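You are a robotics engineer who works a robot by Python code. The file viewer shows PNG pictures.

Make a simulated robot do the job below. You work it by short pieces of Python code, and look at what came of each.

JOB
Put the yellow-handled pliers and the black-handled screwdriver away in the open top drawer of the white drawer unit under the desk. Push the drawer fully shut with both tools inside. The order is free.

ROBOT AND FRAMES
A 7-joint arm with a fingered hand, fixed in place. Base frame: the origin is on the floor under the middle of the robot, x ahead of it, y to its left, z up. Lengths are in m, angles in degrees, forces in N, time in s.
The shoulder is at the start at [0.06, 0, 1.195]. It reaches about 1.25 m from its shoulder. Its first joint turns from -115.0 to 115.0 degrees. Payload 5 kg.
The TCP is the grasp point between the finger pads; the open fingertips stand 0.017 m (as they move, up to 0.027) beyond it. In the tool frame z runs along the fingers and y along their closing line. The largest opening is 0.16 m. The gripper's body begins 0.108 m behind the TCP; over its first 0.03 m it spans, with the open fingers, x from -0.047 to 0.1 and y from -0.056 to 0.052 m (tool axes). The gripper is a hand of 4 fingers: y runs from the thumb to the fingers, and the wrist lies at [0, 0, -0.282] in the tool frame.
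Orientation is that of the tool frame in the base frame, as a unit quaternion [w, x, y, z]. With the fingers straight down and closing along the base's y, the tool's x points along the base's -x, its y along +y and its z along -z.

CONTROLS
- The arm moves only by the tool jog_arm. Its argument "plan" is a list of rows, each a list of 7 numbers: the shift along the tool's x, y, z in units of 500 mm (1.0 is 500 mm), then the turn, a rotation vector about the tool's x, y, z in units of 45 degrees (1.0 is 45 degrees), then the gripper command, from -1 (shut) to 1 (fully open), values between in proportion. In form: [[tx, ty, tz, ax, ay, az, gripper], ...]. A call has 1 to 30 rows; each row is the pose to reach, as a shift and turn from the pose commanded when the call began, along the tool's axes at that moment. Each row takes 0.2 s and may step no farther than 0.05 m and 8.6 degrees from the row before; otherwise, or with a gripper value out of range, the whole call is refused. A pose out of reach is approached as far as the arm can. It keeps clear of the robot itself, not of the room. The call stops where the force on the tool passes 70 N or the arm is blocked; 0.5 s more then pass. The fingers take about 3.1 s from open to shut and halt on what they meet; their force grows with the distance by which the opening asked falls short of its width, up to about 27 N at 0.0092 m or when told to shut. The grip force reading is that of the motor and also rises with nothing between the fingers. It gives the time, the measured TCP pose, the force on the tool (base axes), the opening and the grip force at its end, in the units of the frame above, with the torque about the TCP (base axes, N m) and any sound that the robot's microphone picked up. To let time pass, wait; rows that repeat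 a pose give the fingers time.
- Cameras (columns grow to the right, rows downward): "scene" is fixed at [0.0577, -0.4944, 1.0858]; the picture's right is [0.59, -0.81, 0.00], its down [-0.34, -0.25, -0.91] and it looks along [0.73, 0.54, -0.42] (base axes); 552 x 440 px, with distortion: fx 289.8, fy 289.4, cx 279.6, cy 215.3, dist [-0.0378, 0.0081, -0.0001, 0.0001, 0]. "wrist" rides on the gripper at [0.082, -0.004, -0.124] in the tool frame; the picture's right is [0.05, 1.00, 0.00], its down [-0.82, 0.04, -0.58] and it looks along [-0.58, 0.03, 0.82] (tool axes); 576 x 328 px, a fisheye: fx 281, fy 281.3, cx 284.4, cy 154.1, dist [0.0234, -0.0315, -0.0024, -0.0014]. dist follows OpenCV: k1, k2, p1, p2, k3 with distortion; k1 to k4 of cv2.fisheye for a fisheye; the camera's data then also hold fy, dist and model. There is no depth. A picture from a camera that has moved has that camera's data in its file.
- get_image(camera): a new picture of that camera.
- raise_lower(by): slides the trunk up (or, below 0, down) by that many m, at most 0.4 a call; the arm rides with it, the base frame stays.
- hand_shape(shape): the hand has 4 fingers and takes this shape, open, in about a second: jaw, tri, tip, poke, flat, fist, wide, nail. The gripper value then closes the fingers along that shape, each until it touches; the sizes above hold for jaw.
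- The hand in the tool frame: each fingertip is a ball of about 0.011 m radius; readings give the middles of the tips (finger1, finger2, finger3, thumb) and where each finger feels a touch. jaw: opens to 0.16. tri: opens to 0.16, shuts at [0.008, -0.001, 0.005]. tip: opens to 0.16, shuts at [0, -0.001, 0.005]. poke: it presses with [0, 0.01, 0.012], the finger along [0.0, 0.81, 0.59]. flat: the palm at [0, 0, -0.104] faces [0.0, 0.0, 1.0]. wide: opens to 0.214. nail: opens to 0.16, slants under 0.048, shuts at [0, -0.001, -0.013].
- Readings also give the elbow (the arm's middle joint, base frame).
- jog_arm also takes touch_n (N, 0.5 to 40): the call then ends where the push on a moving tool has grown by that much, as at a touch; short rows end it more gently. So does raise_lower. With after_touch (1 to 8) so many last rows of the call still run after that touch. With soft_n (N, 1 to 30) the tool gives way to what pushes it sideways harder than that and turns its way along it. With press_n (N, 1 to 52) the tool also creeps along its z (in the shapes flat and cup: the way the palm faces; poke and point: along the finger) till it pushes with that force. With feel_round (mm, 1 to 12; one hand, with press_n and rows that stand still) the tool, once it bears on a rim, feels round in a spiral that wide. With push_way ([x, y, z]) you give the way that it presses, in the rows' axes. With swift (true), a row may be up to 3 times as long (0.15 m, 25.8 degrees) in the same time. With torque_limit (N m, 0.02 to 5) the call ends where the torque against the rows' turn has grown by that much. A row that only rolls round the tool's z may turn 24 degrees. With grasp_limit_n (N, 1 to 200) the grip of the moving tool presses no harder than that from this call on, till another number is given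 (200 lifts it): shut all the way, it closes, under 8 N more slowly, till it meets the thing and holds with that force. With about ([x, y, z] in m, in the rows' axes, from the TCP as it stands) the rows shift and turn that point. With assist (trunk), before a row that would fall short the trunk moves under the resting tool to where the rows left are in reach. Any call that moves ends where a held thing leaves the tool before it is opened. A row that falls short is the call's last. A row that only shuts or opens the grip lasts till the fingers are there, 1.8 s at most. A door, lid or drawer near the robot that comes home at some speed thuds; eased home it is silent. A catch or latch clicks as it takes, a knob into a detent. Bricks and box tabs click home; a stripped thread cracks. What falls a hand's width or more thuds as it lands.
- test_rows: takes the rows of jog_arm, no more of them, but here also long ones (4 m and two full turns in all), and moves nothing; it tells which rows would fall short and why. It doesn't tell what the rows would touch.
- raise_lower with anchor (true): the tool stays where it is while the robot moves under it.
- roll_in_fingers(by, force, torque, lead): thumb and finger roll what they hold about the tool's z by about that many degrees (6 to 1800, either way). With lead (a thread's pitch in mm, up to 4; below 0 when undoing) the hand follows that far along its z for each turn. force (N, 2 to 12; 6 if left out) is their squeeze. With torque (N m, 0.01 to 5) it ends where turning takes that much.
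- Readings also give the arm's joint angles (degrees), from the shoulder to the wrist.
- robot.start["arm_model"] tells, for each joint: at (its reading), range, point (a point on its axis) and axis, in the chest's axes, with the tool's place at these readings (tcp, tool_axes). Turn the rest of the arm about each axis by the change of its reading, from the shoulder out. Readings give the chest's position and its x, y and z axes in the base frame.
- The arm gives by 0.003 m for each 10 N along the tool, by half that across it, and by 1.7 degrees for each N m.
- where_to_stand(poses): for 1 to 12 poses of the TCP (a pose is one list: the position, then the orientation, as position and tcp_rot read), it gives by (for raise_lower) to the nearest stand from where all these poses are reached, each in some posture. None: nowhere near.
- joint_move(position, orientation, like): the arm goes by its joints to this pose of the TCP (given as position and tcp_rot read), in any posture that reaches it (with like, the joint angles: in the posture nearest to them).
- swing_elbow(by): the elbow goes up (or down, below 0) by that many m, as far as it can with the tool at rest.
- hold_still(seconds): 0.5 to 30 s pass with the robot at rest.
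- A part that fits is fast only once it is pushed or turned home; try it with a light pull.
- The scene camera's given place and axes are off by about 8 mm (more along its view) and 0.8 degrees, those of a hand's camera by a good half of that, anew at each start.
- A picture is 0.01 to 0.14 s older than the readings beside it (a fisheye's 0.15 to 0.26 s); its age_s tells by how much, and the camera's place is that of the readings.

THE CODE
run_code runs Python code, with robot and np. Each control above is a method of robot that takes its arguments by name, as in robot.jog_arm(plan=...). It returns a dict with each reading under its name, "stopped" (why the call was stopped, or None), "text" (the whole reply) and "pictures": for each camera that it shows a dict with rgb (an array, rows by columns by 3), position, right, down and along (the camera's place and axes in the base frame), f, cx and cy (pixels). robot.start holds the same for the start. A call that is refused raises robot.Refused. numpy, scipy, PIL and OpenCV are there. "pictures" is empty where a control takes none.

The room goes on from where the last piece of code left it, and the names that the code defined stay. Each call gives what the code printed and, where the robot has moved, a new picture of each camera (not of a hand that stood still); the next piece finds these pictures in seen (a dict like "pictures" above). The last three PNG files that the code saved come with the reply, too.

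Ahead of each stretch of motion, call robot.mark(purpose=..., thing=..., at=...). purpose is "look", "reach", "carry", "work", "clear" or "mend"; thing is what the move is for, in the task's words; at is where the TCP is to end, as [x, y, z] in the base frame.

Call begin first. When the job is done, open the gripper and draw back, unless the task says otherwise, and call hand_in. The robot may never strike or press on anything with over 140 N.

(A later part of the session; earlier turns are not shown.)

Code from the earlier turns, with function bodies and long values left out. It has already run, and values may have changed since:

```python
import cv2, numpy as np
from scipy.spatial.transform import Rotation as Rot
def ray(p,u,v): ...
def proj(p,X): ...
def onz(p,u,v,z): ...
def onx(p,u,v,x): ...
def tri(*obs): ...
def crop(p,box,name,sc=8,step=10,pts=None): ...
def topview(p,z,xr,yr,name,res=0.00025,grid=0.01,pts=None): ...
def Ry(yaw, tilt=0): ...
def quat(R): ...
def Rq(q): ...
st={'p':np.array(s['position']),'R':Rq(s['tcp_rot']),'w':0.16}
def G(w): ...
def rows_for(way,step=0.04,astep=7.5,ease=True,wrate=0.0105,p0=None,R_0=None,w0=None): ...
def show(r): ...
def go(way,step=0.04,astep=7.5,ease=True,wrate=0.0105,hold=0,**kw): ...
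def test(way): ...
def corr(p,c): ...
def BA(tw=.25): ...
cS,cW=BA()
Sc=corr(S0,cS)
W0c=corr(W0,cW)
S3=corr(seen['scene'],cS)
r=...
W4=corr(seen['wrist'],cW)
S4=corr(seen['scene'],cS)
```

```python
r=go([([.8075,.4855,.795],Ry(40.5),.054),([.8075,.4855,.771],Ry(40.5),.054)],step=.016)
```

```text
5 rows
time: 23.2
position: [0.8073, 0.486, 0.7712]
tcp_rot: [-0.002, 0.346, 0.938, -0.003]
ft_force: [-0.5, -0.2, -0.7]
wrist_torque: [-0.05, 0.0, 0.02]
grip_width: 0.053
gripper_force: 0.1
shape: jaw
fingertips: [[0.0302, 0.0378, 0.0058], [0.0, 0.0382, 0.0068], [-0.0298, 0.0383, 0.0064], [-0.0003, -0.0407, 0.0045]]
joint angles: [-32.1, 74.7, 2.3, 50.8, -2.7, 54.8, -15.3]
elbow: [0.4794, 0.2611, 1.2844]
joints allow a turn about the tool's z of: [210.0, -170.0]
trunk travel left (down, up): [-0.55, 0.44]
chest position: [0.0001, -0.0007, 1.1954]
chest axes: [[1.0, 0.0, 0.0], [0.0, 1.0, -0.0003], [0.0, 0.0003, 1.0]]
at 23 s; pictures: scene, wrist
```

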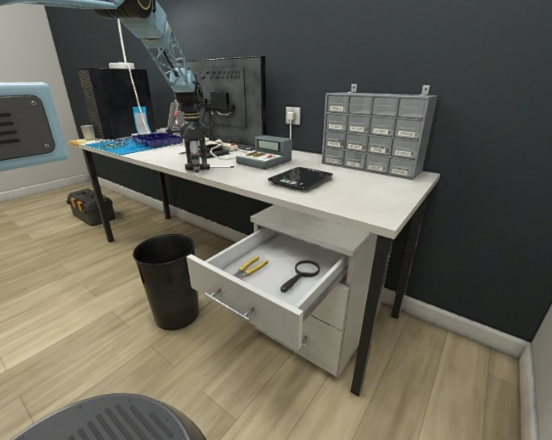

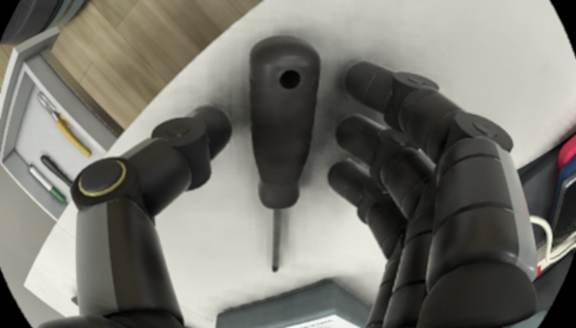

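```python
r=robot.jog_arm(plan=[[0,0,0,0,0,0,-1],[0,0,0,0,0,0,-1]],grasp_limit_n=18);show(r)
st['w']=0.
if .02<r['grip_width']<.04 and r['gripper_force']>10:
    robot.mark(purpose='carry',thing='black-handled screwdriver',at=[.61,-.015,.527])
    r=go([([.805,.483,.808],Ry(40.5),0.)],step=.013)
```

```text
time: 25.0
position: [0.8086, 0.4873, 0.7696]
tcp_rot: [-0.002, 0.346, 0.938, -0.003]
ft_force: [0.3, 0.2, -0.8]
mean force: [-0.05, 0.05, 0.24]
wrist_torque: [0.02, 0.04, 0.05]
grip_width: 0.0251
gripper_force: 12.9
shape: jaw
fingertips: [[0.0301, 0.0209, 0.0057], [0.0001, 0.0242, 0.0069], [-0.0303, 0.0196, 0.0058], [-0.0003, -0.0275, 0.0043]]
touch: [[0.0253, 0.0139, 0.0055], [0.0002, 0.0163, 0.0052], [-0.0292, 0.0116, 0.005], [0.0, -0.0168, 0.0068]]
joint angles: [-32.1, 74.7, 2.3, 50.9, -2.7, 54.8, -15.3]
elbow: [0.4794, 0.2611, 1.2844]
joints allow a turn about the tool's z of: [210.0, -170.0]
trunk travel left (down, up): [-0.55, 0.44]
chest position: [0.0003, -0.0006, 1.1953]
chest axes: [[1.0, 0.0, -0.0002], [0.0, 1.0, -0.0003], [0.0002, 0.0003, 1.0]]
5 rows
time: 26.4
position: [0.8046, 0.4848, 0.8082]
tcp_rot: [-0.002, 0.346, 0.938, -0.002]
ft_force: [-0.5, -0.4, -1.0]
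wrist_torque: [-0.02, 0.02, 0.03]
grip_width: 0.0242
gripper_force: 17.9
shape: jaw
fingertips: [[0.0301, 0.0209, 0.0057], [0.0001, 0.0242, 0.0069], [-0.0295, 0.0202, 0.0073], [0.0002, -0.0266, 0.0046]]
touch: [[0.0272, 0.0136, 0.0057], [0.0008, 0.0156, 0.0052], [-0.029, 0.0122, 0.0051], [-0.0006, -0.017, 0.0061]]
joint angles: [-31.9, 71.0, 2.4, 53.8, -2.7, 55.5, -15.3]
elbow: [0.4719, 0.2574, 1.3158]
joints allow a turn about the tool's z of: [210.0, -180.0]
trunk travel left (down, up): [-0.55, 0.44]
chest position: [0.0002, -0.0006, 1.1953]
chest axes: [[1.0, 0.0, -0.0001], [0.0, 1.0, -0.0004], [0.0001, 0.0004, 1.0]]
at 26 s; pictures: scene, wrist
```

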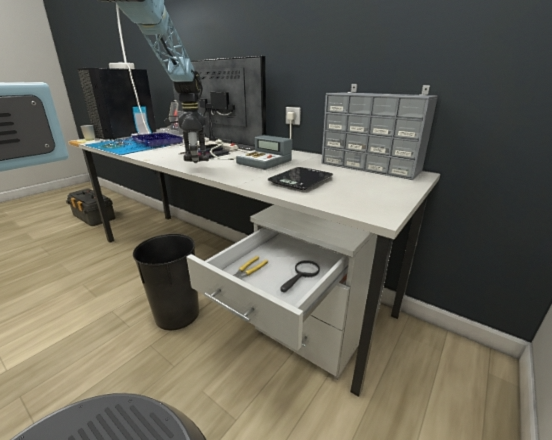

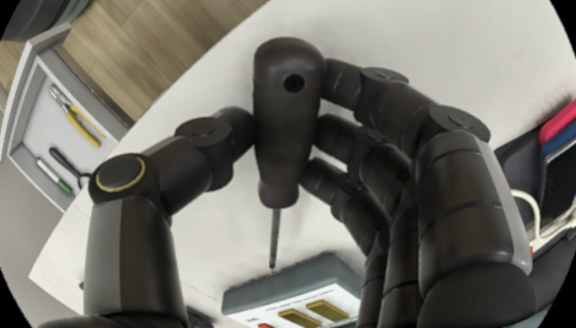

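```python
way=[([.70,.33,.83],Ry(30),0.),([.585,.11,.815],Ry(10),0.),([.563,.015,.745],Ry(0),0.),([.592,-.014,.63],Ry(0),0.),([.603,-.015,.543],Ry(0),0.)]
def sweep(way,pts,boxes,**k):
    rows=np.array(rows_for(way,**k));rows=np.vstack([np.zeros(7),rows])
    t=np.linspace(0,len(rows)-1,300);rr=np.stack([np.interp(t,np.arange(len(rows)),rows[:,i]) for i in range(6)],1)
    out={}
    for q in rr:
        p=st['p']+st['R']@q[:3]*.5;R=st['R']@Rot.from_rotvec(np.radians(q[3:]*45)).as_matrix()
        for pn,(c,rad) in pts.items():
            X=p+R@np.array(c)
            for bn,(lo,hi) in boxes.items():
                d=np.linalg.norm(np.maximum(0,np.maximum(np.array(lo)-X,X-np.array(hi))))-rad
                out[pn,bn]=min(out.get((pn,bn),9),round(float(d),3))
    return len(rows)-1,out
boxes={'desk':([.748,-.35,.722],[1.37,1.7,.752]),'unit':([.798,-.23,0],[1.3,.19,.62]),'front':([.5,-.23,.47],[.532,.19,.596])}
n,o=sweep(way,{'tip':([-.157,-.003,.013],.003),'end':([.035,0,.004],.016),'cam':([.082,0,-.124],.025)},boxes,step=.038);print(n,o)
if min(o.values())>.015: r=go(way,step=.038)
```

```text
22 {('tip', 'desk'): 0.023, ('tip', 'unit'): 0.035, ('tip', 'front'): 0.212, ('end', 'desk'): 0.036, ('end', 'unit'): 0.214, ('end', 'front'): 0.013, ('cam', 'desk'): 0.155, ('cam', 'unit'): 0.256, ('cam', 'front'): 0.046}
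at 26 s; pictures: none, as the robot has not moved
```

```python
way[3]=([.600,-.014,.63],Ry(0),0.);way[4]=([.612,-.015,.543],Ry(0),0.)
n,o=sweep(way,{'tip':([-.157,-.003,.013],.003),'end':([.035,0,.004],.016),'cam':([.082,0,-.124],.025)},boxes,step=.038);print(n,o)
if min(o.values())>.015: r=go(way,step=.038)
```

```text
22 {('tip', 'desk'): 0.022, ('tip', 'unit'): 0.026, ('tip', 'front'): 0.217, ('end', 'desk'): 0.036, ('end', 'unit'): 0.205, ('end', 'front'): 0.022, ('cam', 'desk'): 0.155, ('cam', 'unit'): 0.247, ('cam', 'front'): 0.046}
22 rows
time: 31.1
position: [0.6119, -0.0135, 0.5422]
tcp_rot: [-0.003, 0.002, 1.0, 0.0]
ft_force: [0.2, 0.5, -0.6]
wrist_torque: [0.02, 0.02, 0.0]
grip_width: 0.0242
gripper_force: 18.2
shape: jaw
fingertips: [[0.0301, 0.0209, 0.0057], [0.0001, 0.0242, 0.0069], [-0.0295, 0.0202, 0.0073], [0.0002, -0.0266, 0.0046]]
touch: [[0.0279, 0.0139, 0.005], [0.0009, 0.016, 0.0048], [-0.0286, 0.0121, 0.0053], [-0.0004, -0.0165, 0.0063]]
joint angles: [2.8, 75.0, 1.5, 102.9, -30.7, 2.8, -61.5]
elbow: [0.5533, -0.0225, 1.2844]
joints allow a turn about the tool's z of: [340.0, -150.0]
trunk travel left (down, up): [-0.55, 0.44]
chest position: [0.0003, -0.001, 1.1954]
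chest axes: [[1.0, 0.0, -0.0002], [0.0, 1.0, 0.0], [0.0002, 0.0, 1.0]]
at 31 s; pictures: scene, wrist
```

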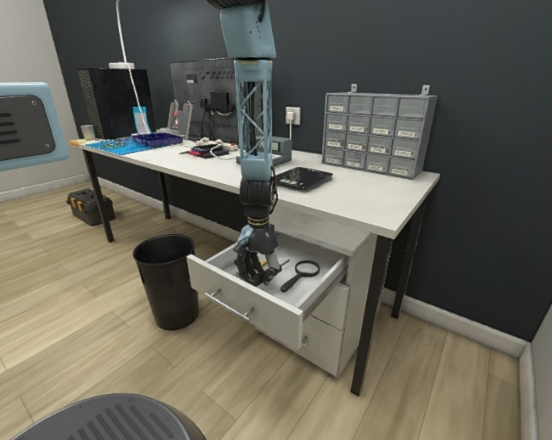

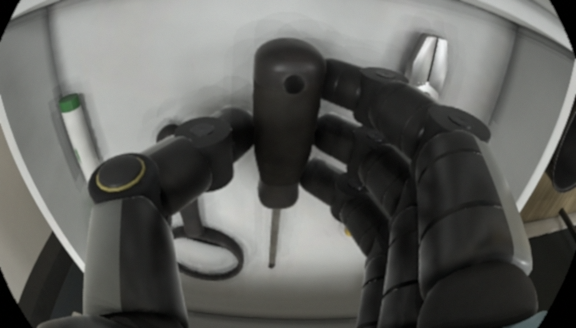

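```python
r=go([([.612,-.015,.518],Ry(0),0.)],step=.003,ease=False,touch_n=2.)
```

```text
9 rows
time: 33.2
position: [0.6132, -0.0158, 0.5257]
tcp_rot: [0.0, 0.002, 1.0, -0.001]
ft_force: [-0.5, 0.1, -0.5]
wrist_torque: [0.0, 0.01, -0.03]
grip_width: 0.0249
gripper_force: 18.2
shape: jaw
fingertips: [[0.0301, 0.0209, 0.0057], [0.0001, 0.0242, 0.0069], [-0.0299, 0.0197, 0.0064], [0.0002, -0.0266, 0.0046]]
touch: [[0.0275, 0.0126, 0.0051], [-0.0009, 0.0158, 0.0047], [-0.0288, 0.012, 0.0053], [-0.0003, -0.0174, 0.0062]]
joint angles: [2.6, 76.7, 1.1, 101.5, -30.8, 2.2, -61.4]
elbow: [0.5545, -0.0218, 1.2665]
joints allow a turn about the tool's z of: [340.0, -150.0]
trunk travel left (down, up): [-0.55, 0.44]
chest position: [0.0003, -0.0009, 1.1953]
chest axes: [[1.0, 0.0, -0.0001], [0.0, 1.0, -0.0001], [0.0001, 0.0001, 1.0]]
stopped in row 8: the force on the tool changed by as much as was asked; the commanded pose now lies on the row's line, as far along as the tool got
at 33 s; pictures: scene, wrist
```

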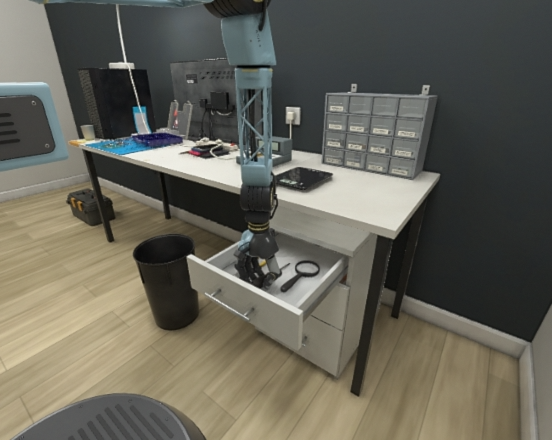

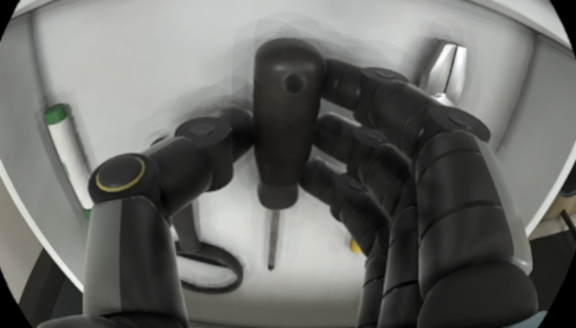

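```python
a=onx(Sc,219.5,289.7,.502);b=onx(Sc,252.5,308.7,.502);print('posts',a,b)
print('bar',onz(Sc,204.5,292.7,a[2]),onz(Sc,248.5,319.3,b[2]))
st['p']=np.array([.612,-.015,.5257]);st['R']=Ry(0);st['w']=.044
way=[([.611,-.015,.575],Ry(0),.044),([.575,-.017,.645],Ry(28,12),.03),([.485,-.02,.645],Ry(65,36),.012),([.455,-.02,.605],Ry(86,48),.004),([.462,-.02,.571],Ry(90,50),.004)]
pts={'f1':([.03,.02,.006],.012),'f3':([-.03,.02,.006],.012),'th':([0,-.025,.004],.013),'thk':([0,-.048,-.04],.016),'fk1':([.03,.05,-.043],.014),'fk3':([-.03,.05,-.043],.014),'cam':([.082,0,-.124],.025)}
print(sweep(way,pts,{'front':([.5,-.23,.47],[.522,.19,.596]),'bar':([.465,-.12,.527],[.48,.08,.54])},step=.03))
rows=rows_for(way,step=.03);print(robot.test_rows(plan=rows)['text'])
test(way+[([.79,-.02,.571],Ry(90,50),.004)])
```

```text
posts [0.502  0.0482 0.5302] [ 0.502  -0.0799  0.5276]
bar [0.4666 0.0734 0.5302] [ 0.4664 -0.097   0.5276]
(18, {('f1', 'front'): 0.009, ('f1', 'bar'): 0.03, ('f3', 'front'): 0.009, ('f3', 'bar'): 0.03, ('th', 'front'): 0.023, ('th', 'bar'): 0.006, ('thk', 'front'): 0.058, ('thk', 'bar'): 0.052, ('fk1', 'front'): 0.042, ('fk1', 'bar'): 0.083, ('fk3', 'front'): 0.042, ('fk3', 'bar'): 0.083, ('cam', 'front'): 0.029, ('cam', 'bar'): 0.096})
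every row is in reach
fingertips at the last pose, as now bent (base frame): [[0.481, 0.009, 0.585], [0.483, -0.021, 0.587], [0.48, -0.051, 0.584], [0.449, -0.021, 0.55]]
every row is in reach
fingertips at the last pose, as now bent (base frame): [[0.809, 0.01, 0.584], [0.811, -0.02, 0.586], [0.808, -0.05, 0.583], [0.777, -0.02, 0.549]]
at 33 s; pictures: scene, wrist
```

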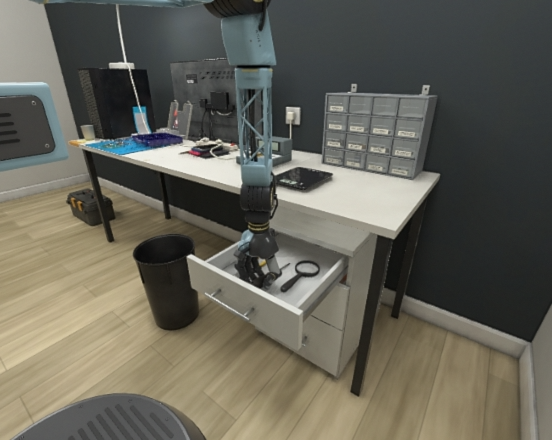

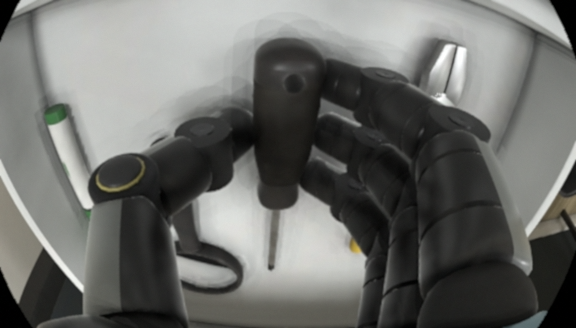

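```python
robot.mark(purpose='clear',thing='black-handled screwdriver',at=[.611,-.015,.575])
r=robot.jog_arm(plan=[[0,0,0,0,0,0,G(.045)]]);st['w']=.045;print(r['grip_width'],r.get('touch'),r['stopped'])
way[0]=([.611,-.015,.575],Ry(0),.045);way[-1]=([.464,-.02,.570],Ry(90,50),.004)
if r['grip_width']>.04:
    robot.mark(purpose='reach',thing='top drawer',at=[.464,-.02,.57])
    r=go(way,step=.03)
```

```text
0.0447 None None
18 rows
time: 38.7
position: [0.4664, -0.0197, 0.573]
tcp_rot: [0.296, 0.641, 0.641, 0.299]
ft_force: [-0.2, 0.5, 0.7]
wrist_torque: [-0.03, 0.02, 0.0]
grip_width: 0.003
gripper_force: 0.1
shape: jaw
fingertips: [[0.0307, 0.0119, 0.0074], [-0.0002, 0.0126, 0.0056], [-0.03, 0.0121, 0.0066], [0.0, -0.0142, 0.0043]]
joint angles: [17.9, 95.8, 5.3, 130.6, -10.6, -93.8, -16.9]
elbow: [0.5328, -0.1478, 1.1047]
joints allow a turn about the tool's z of: [100.0, -140.0]
trunk travel left (down, up): [-0.55, 0.44]
chest position: [0.0001, -0.001, 1.1949]
chest axes: [[1.0, 0.0, 0.0], [0.0, 1.0, 0.0], [0.0, 0.0, 1.0]]
at 39 s; pictures: scene, wrist
```

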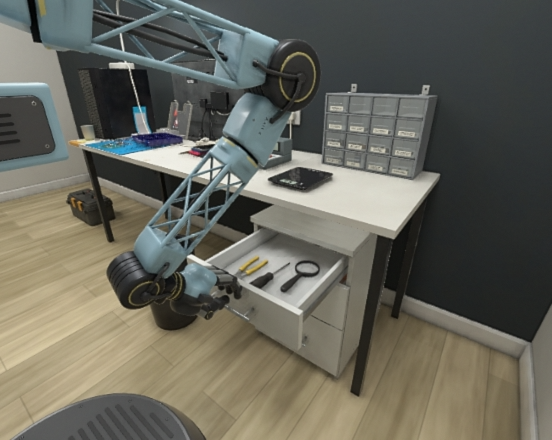

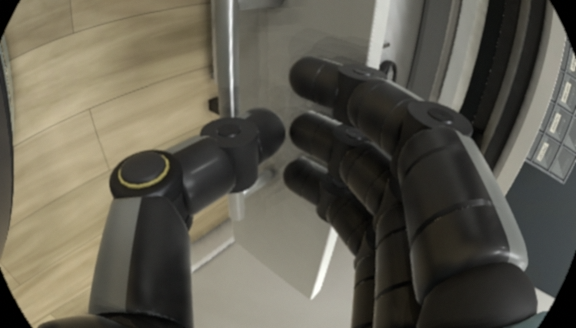

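```python
W5=corr(robot.get_image(camera='wrist')['pictures']['wrist'],cW);S5=corr(robot.get_image(camera='scene')['pictures']['scene'],cS)
P=[[x,y,z] for x,z in [(.75,.751),(.75,.724),(.8,.618),(.8,.597),(.502,.594)] for y in (.1,.05,0,-.15,-.25)]
crop(W5,(340,0,576,328),'a.png',4,step=20,pts=proj(W5,P))
crop(S5,(180,200,380,350),'b.png',6)
```

```text
at 39 s; pictures: a.png, b.png
```

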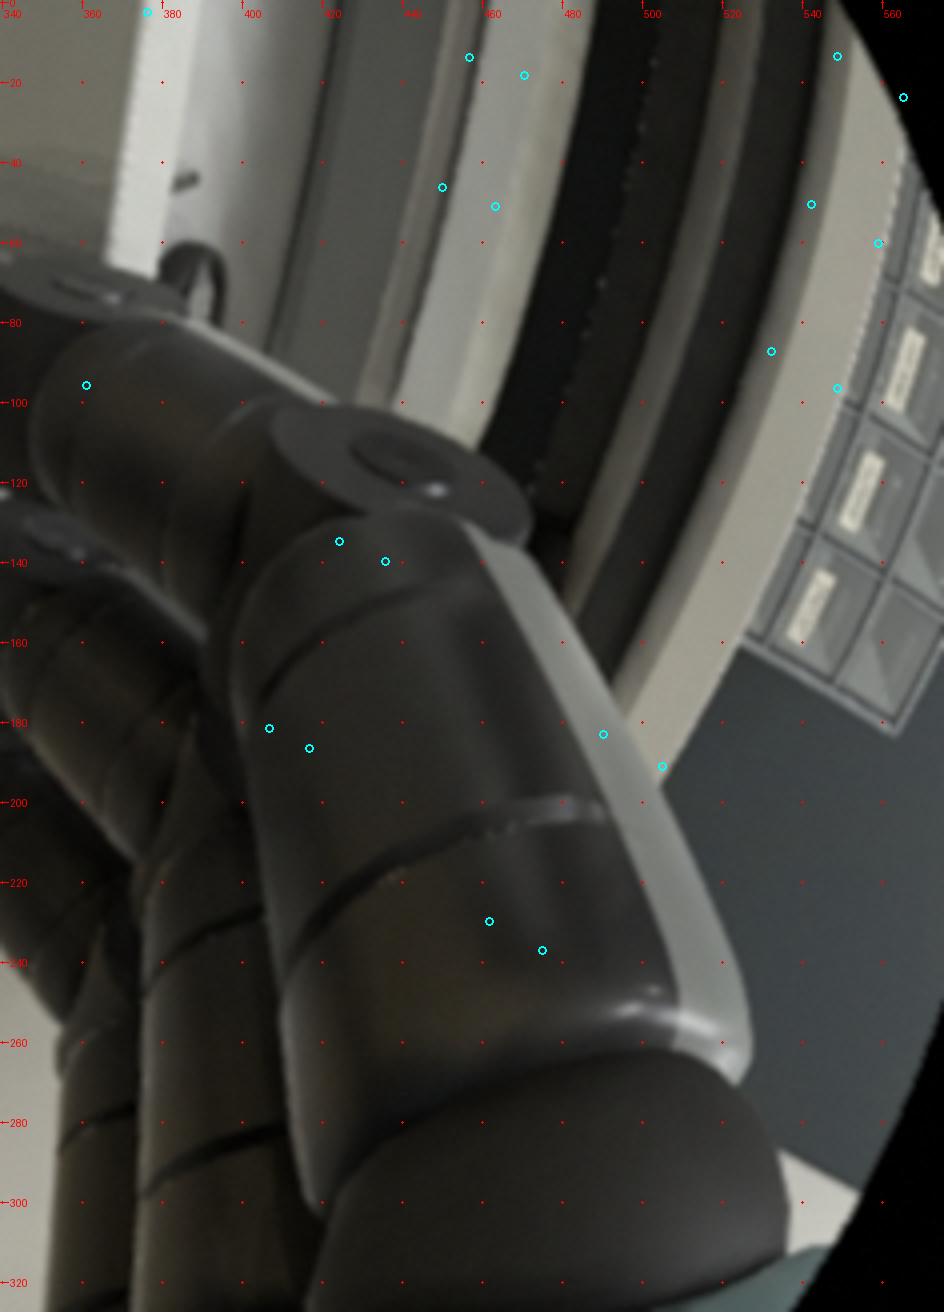

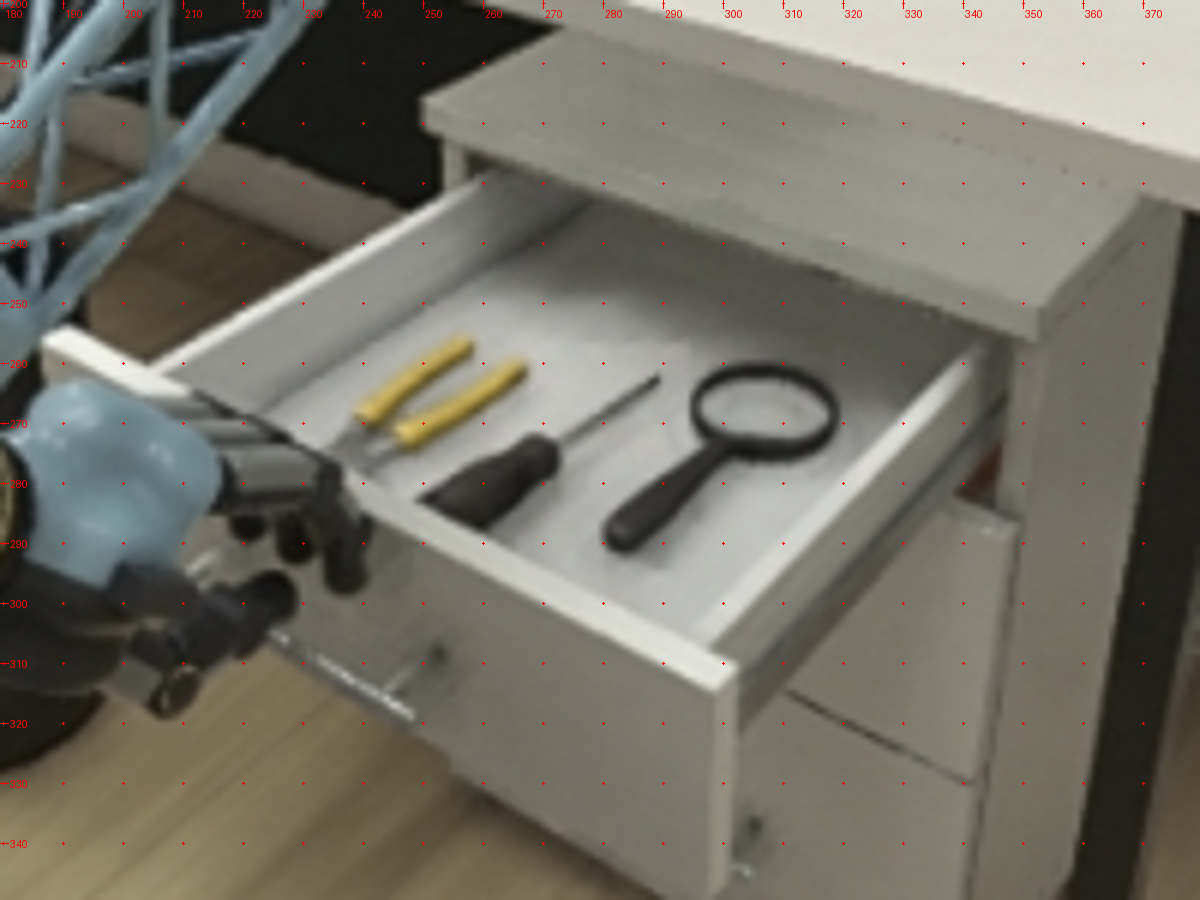

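```python
robot.mark(purpose='work',thing='top drawer',at=[.778,-.02,.571])
n=20;u=(1-np.cos(np.pi*(np.arange(1,n+1))/n))/2
p0=st['p'].copy();Rs=st['R'];p1=np.array([.757,-.02,.570]);rows=[]
for k in u:
    p=p0+(p1-p0)*k;R=Ry(90,50+10*k)
    rows.append([*map(float,Rs.T@(p-p0)/.5),*map(float,np.degrees(Rot.from_matrix(Rs.T@R).as_rotvec())/45),G(.004)])
r=robot.jog_arm(plan=rows);show(r)
if not r['stopped']: st['p']=p1;st['R']=Ry(90,60)
```

```text
time: 43.3
position: [0.7562, -0.02, 0.5707]
tcp_rot: [0.352, 0.613, 0.613, 0.353]
ft_force: [-4.3, 0.0, 0.7]
wrist_torque: [0.0, -0.04, -0.01]
grip_width: 0.0041
gripper_force: 0.0
shape: jaw
fingertips: [[0.0298, 0.0126, 0.0057], [-0.0002, 0.0126, 0.0056], [-0.0301, 0.0126, 0.0052], [0.0, -0.0142, 0.0043]]
touch: [[0.0293, 0.0174, 0.0152], [0.0003, 0.0185, 0.0147], [-0.03, 0.0186, 0.0149], -]
joint angles: [15.3, 89.0, 11.4, 103.5, -7.6, -69.8, -14.9]
elbow: [0.5465, -0.1262, 1.1607]
joints allow a turn about the tool's z of: [90.0, -170.0]
trunk travel left (down, up): [-0.55, 0.44]
chest position: [-0.0002, 0.0, 1.1974]
chest axes: [[1.0, 0.0, 0.0], [0.0, 1.0, 0.0], [0.0, 0.0, 1.0]]
at 43 s; pictures: scene, wrist
```

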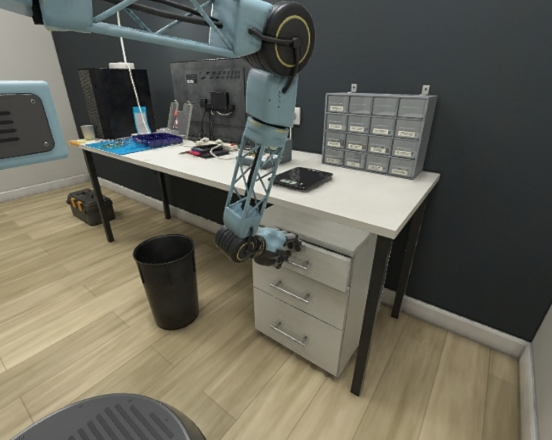

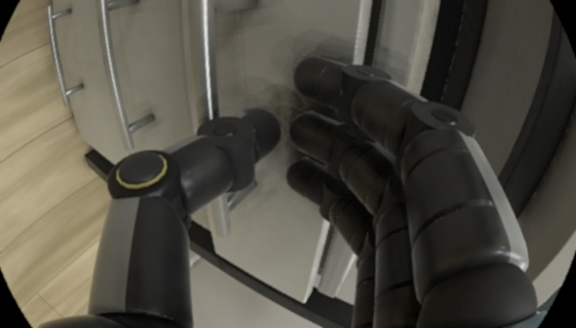

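```python
r=go([([.790,-.02,.570],Ry(90,60),.004)],step=.003,ease=False,touch_n=9.)
```

```text
11 rows
time: 45.9
position: [0.7782, -0.0213, 0.5718]
tcp_rot: [0.351, 0.613, 0.613, 0.354]
ft_force: [-4.3, 0.0, -1.0]
wrist_torque: [0.0, -0.01, 0.02]
grip_width: 0.0043
gripper_force: 0.1
shape: jaw
fingertips: [[0.03, 0.0112, 0.006], [0.0002, 0.0117, 0.0055], [-0.03, 0.012, 0.0063], [0.0, -0.0142, 0.0043]]
touch: [[0.0304, 0.0169, 0.0157], [-0.0001, 0.0164, 0.0151], [-0.0299, 0.0177, 0.0149], -]
joint angles: [14.9, 88.8, 11.6, 100.9, -7.2, -67.2, -14.6]
elbow: [0.5453, -0.1209, 1.1667]
joints allow a turn about the tool's z of: [90.0, -170.0]
trunk travel left (down, up): [-0.552, 0.438]
chest position: [-0.0, 0.0, 1.1974]
chest axes: [[1.0, 0.0001, -0.0001], [-0.0001, 1.0, 0.0], [0.0001, 0.0, 1.0]]
heard: click
stopped in row 11: the force on the tool changed by as much as was asked; the commanded pose now lies on the row's line, as far along as the tool got
at 46 s; pictures: scene, wrist
```

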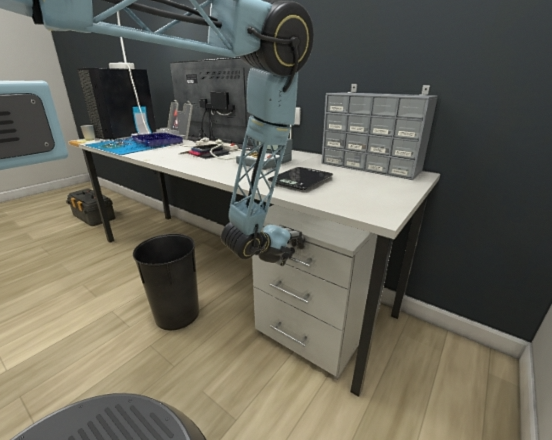

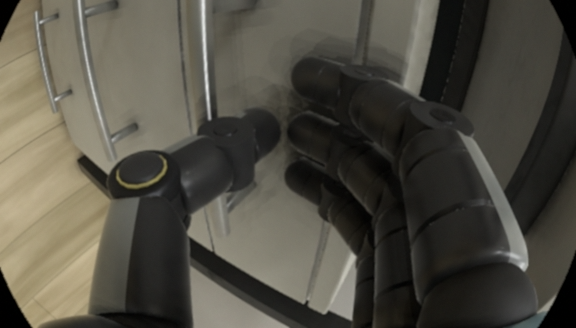

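```python
S6=corr(robot.get_image(camera='scene')['pictures']['scene'],cS);W6=corr(robot.get_image(camera='wrist')['pictures']['wrist'],cW)
crop(S6,(290,225,380,340),'a.png',10,pts=proj(S6,[[.8,-.228,.594],[.8,-.228,.471]]))
crop(W6,(130,0,460,328),'b.png',3,step=20)
way=[([.735,-.02,.575],Ry(90,59),.004),([.66,-.02,.60],Ry(90,54),.075),([.56,-.02,.66],Ry(90,42),.16)]
print(sweep(way,{'f':([0,.091,.006],.012),'fk':([0,.09,-.04],.015),'th':([0,-.093,.004],.013),'body':([0,.05,-.12],.01)},{'desk':boxes['desk']},step=.03))
print(robot.test_rows(plan=rows_for(way,step=.03))['text'])
```

```text
(19, {('f', 'desk'): 0.047, ('fk', 'desk'): 0.033, ('th', 'desk'): 0.22, ('body', 'desk'): 0.057})
every row is in reach
fingertips at the last pose, as now bent (base frame): [[0.574, 0.012, 0.662], [0.574, -0.018, 0.662], [0.574, -0.048, 0.662], [0.554, -0.018, 0.646]]
at 46 s; pictures: scene, wrist, a.png, b.png
```

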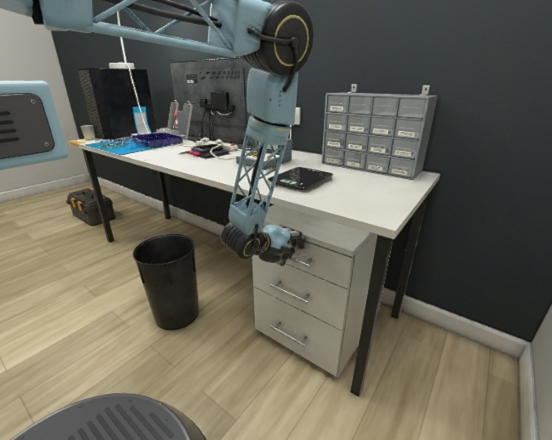

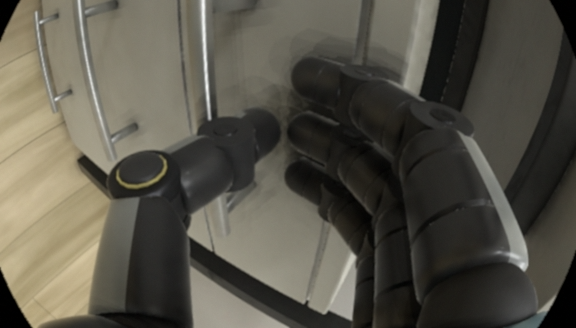

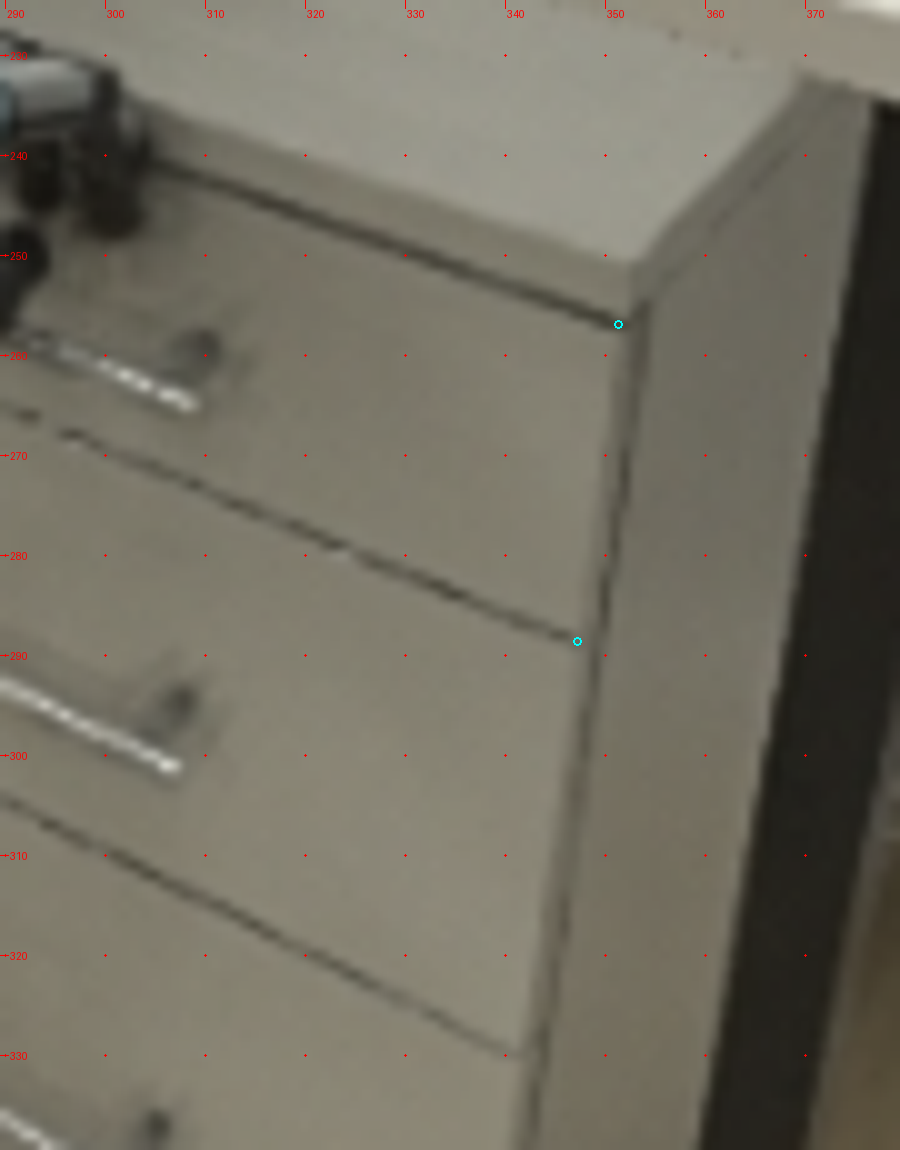

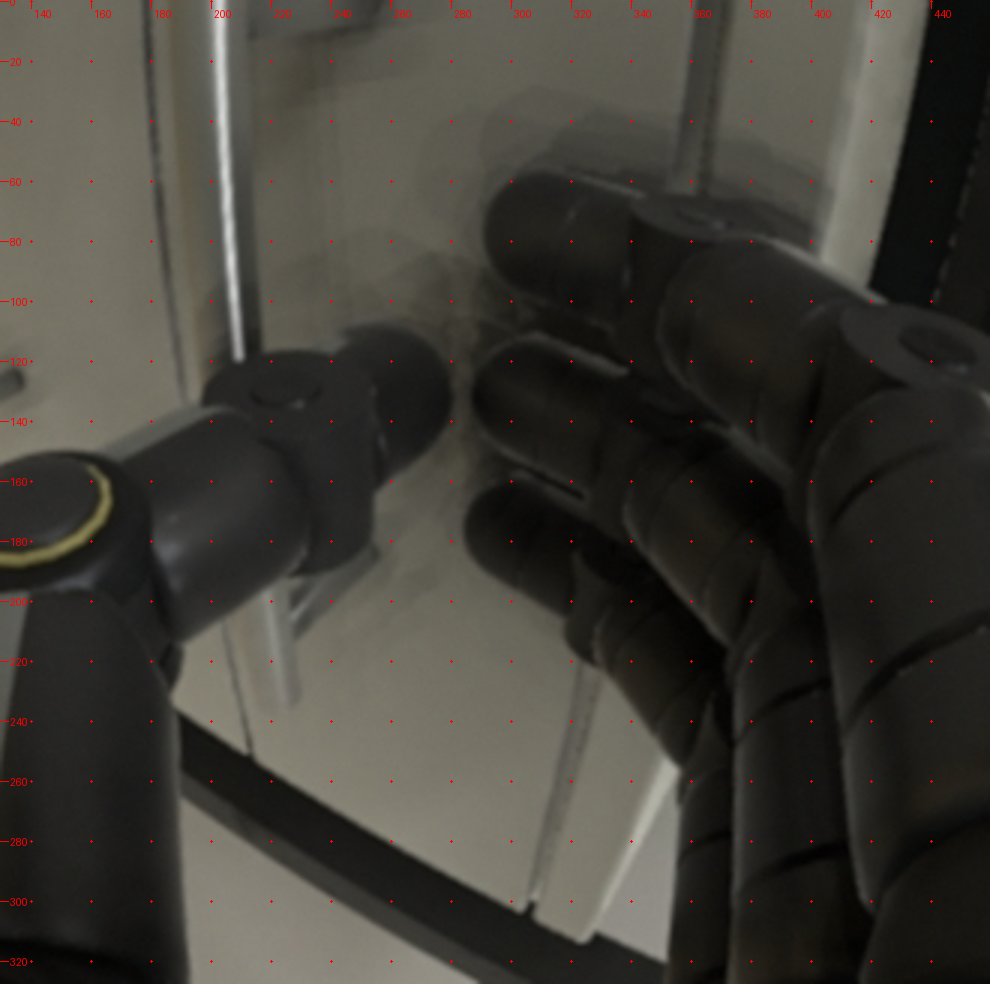

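```python
robot.mark(purpose='clear',thing='top drawer',at=[.56,-.02,.66])
r=go(way,step=.03)
S7=corr(robot.get_image(camera='scene')['pictures']['scene'],cS)
crop(S7,(230,150,400,385),'a.png',5,pts=proj(S7,[[.8,-.228,.594],[.8,-.228,.471]]))
```

```text
19 rows
time: 50.2
position: [0.5622, -0.0181, 0.6575]
tcp_rot: [0.255, 0.659, 0.661, 0.253]
ft_force: [0.3, 0.4, -0.3]
wrist_torque: [0.03, -0.01, 0.03]
grip_width: 0.0713
gripper_force: 0.1
shape: jaw
fingertips: [[0.0297, 0.0464, 0.0068], [0.0002, 0.046, 0.0068], [-0.0306, 0.0468, 0.0072], [-0.0002, -0.0474, 0.0053]]
joint angles: [16.8, 73.9, 10.5, 135.1, -1.6, -69.5, -16.6]
elbow: [0.5324, -0.1358, 1.2862]
joints allow a turn about the tool's z of: [150.0, -190.0]
trunk travel left (down, up): [-0.552, 0.438]
chest position: [-0.0006, 0.0015, 1.1876]
chest axes: [[1.0, 0.0, -0.0001], [0.0, 1.0, -0.0001], [0.0001, 0.0001, 1.0]]
at 51 s; pictures: scene, wrist, a.png
```

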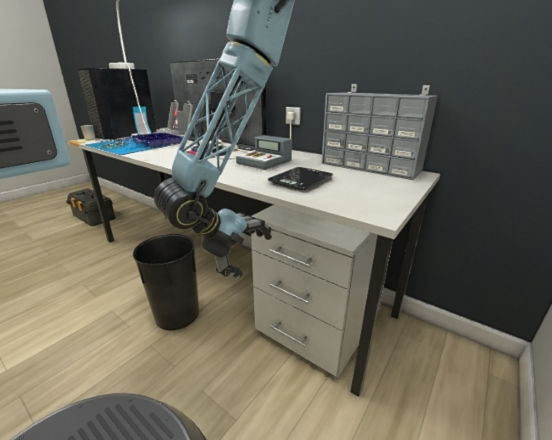

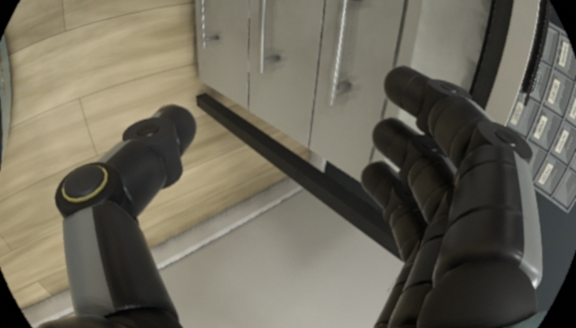

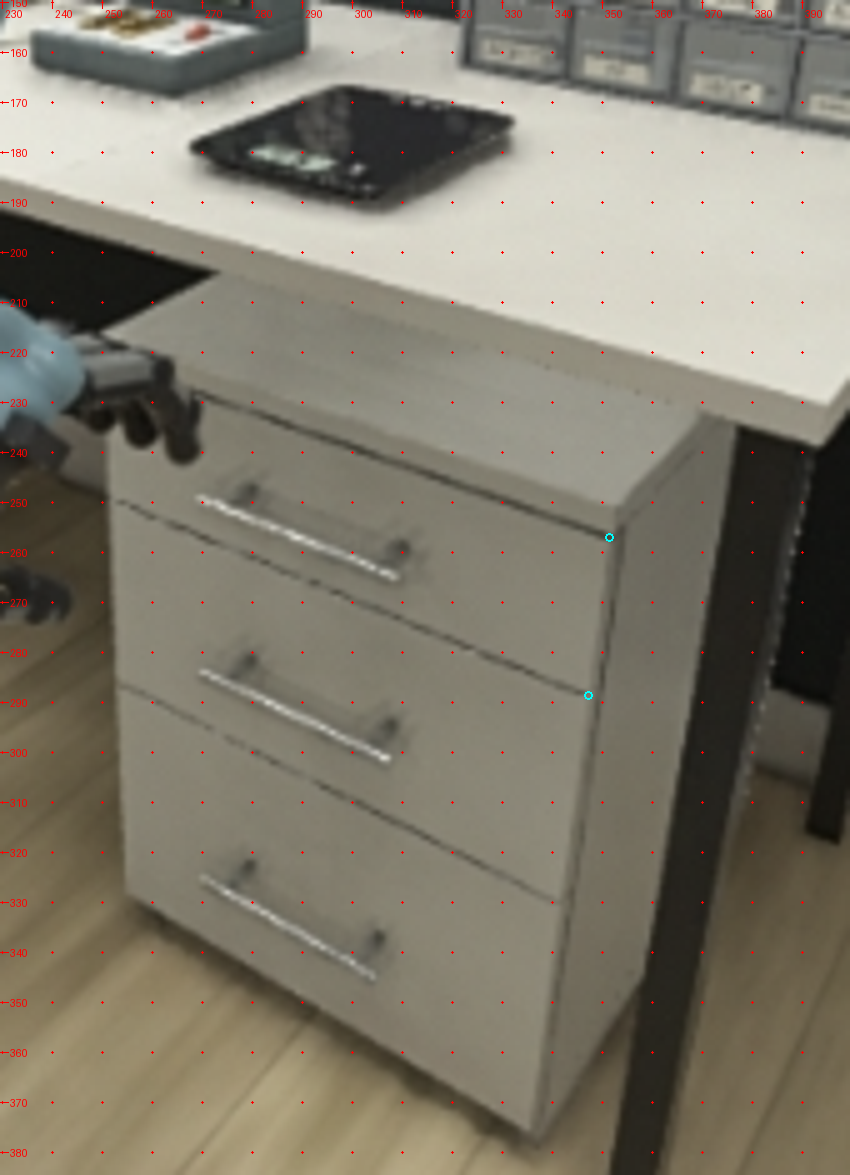

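Request:
hand_in()

```text
Handed in.
```

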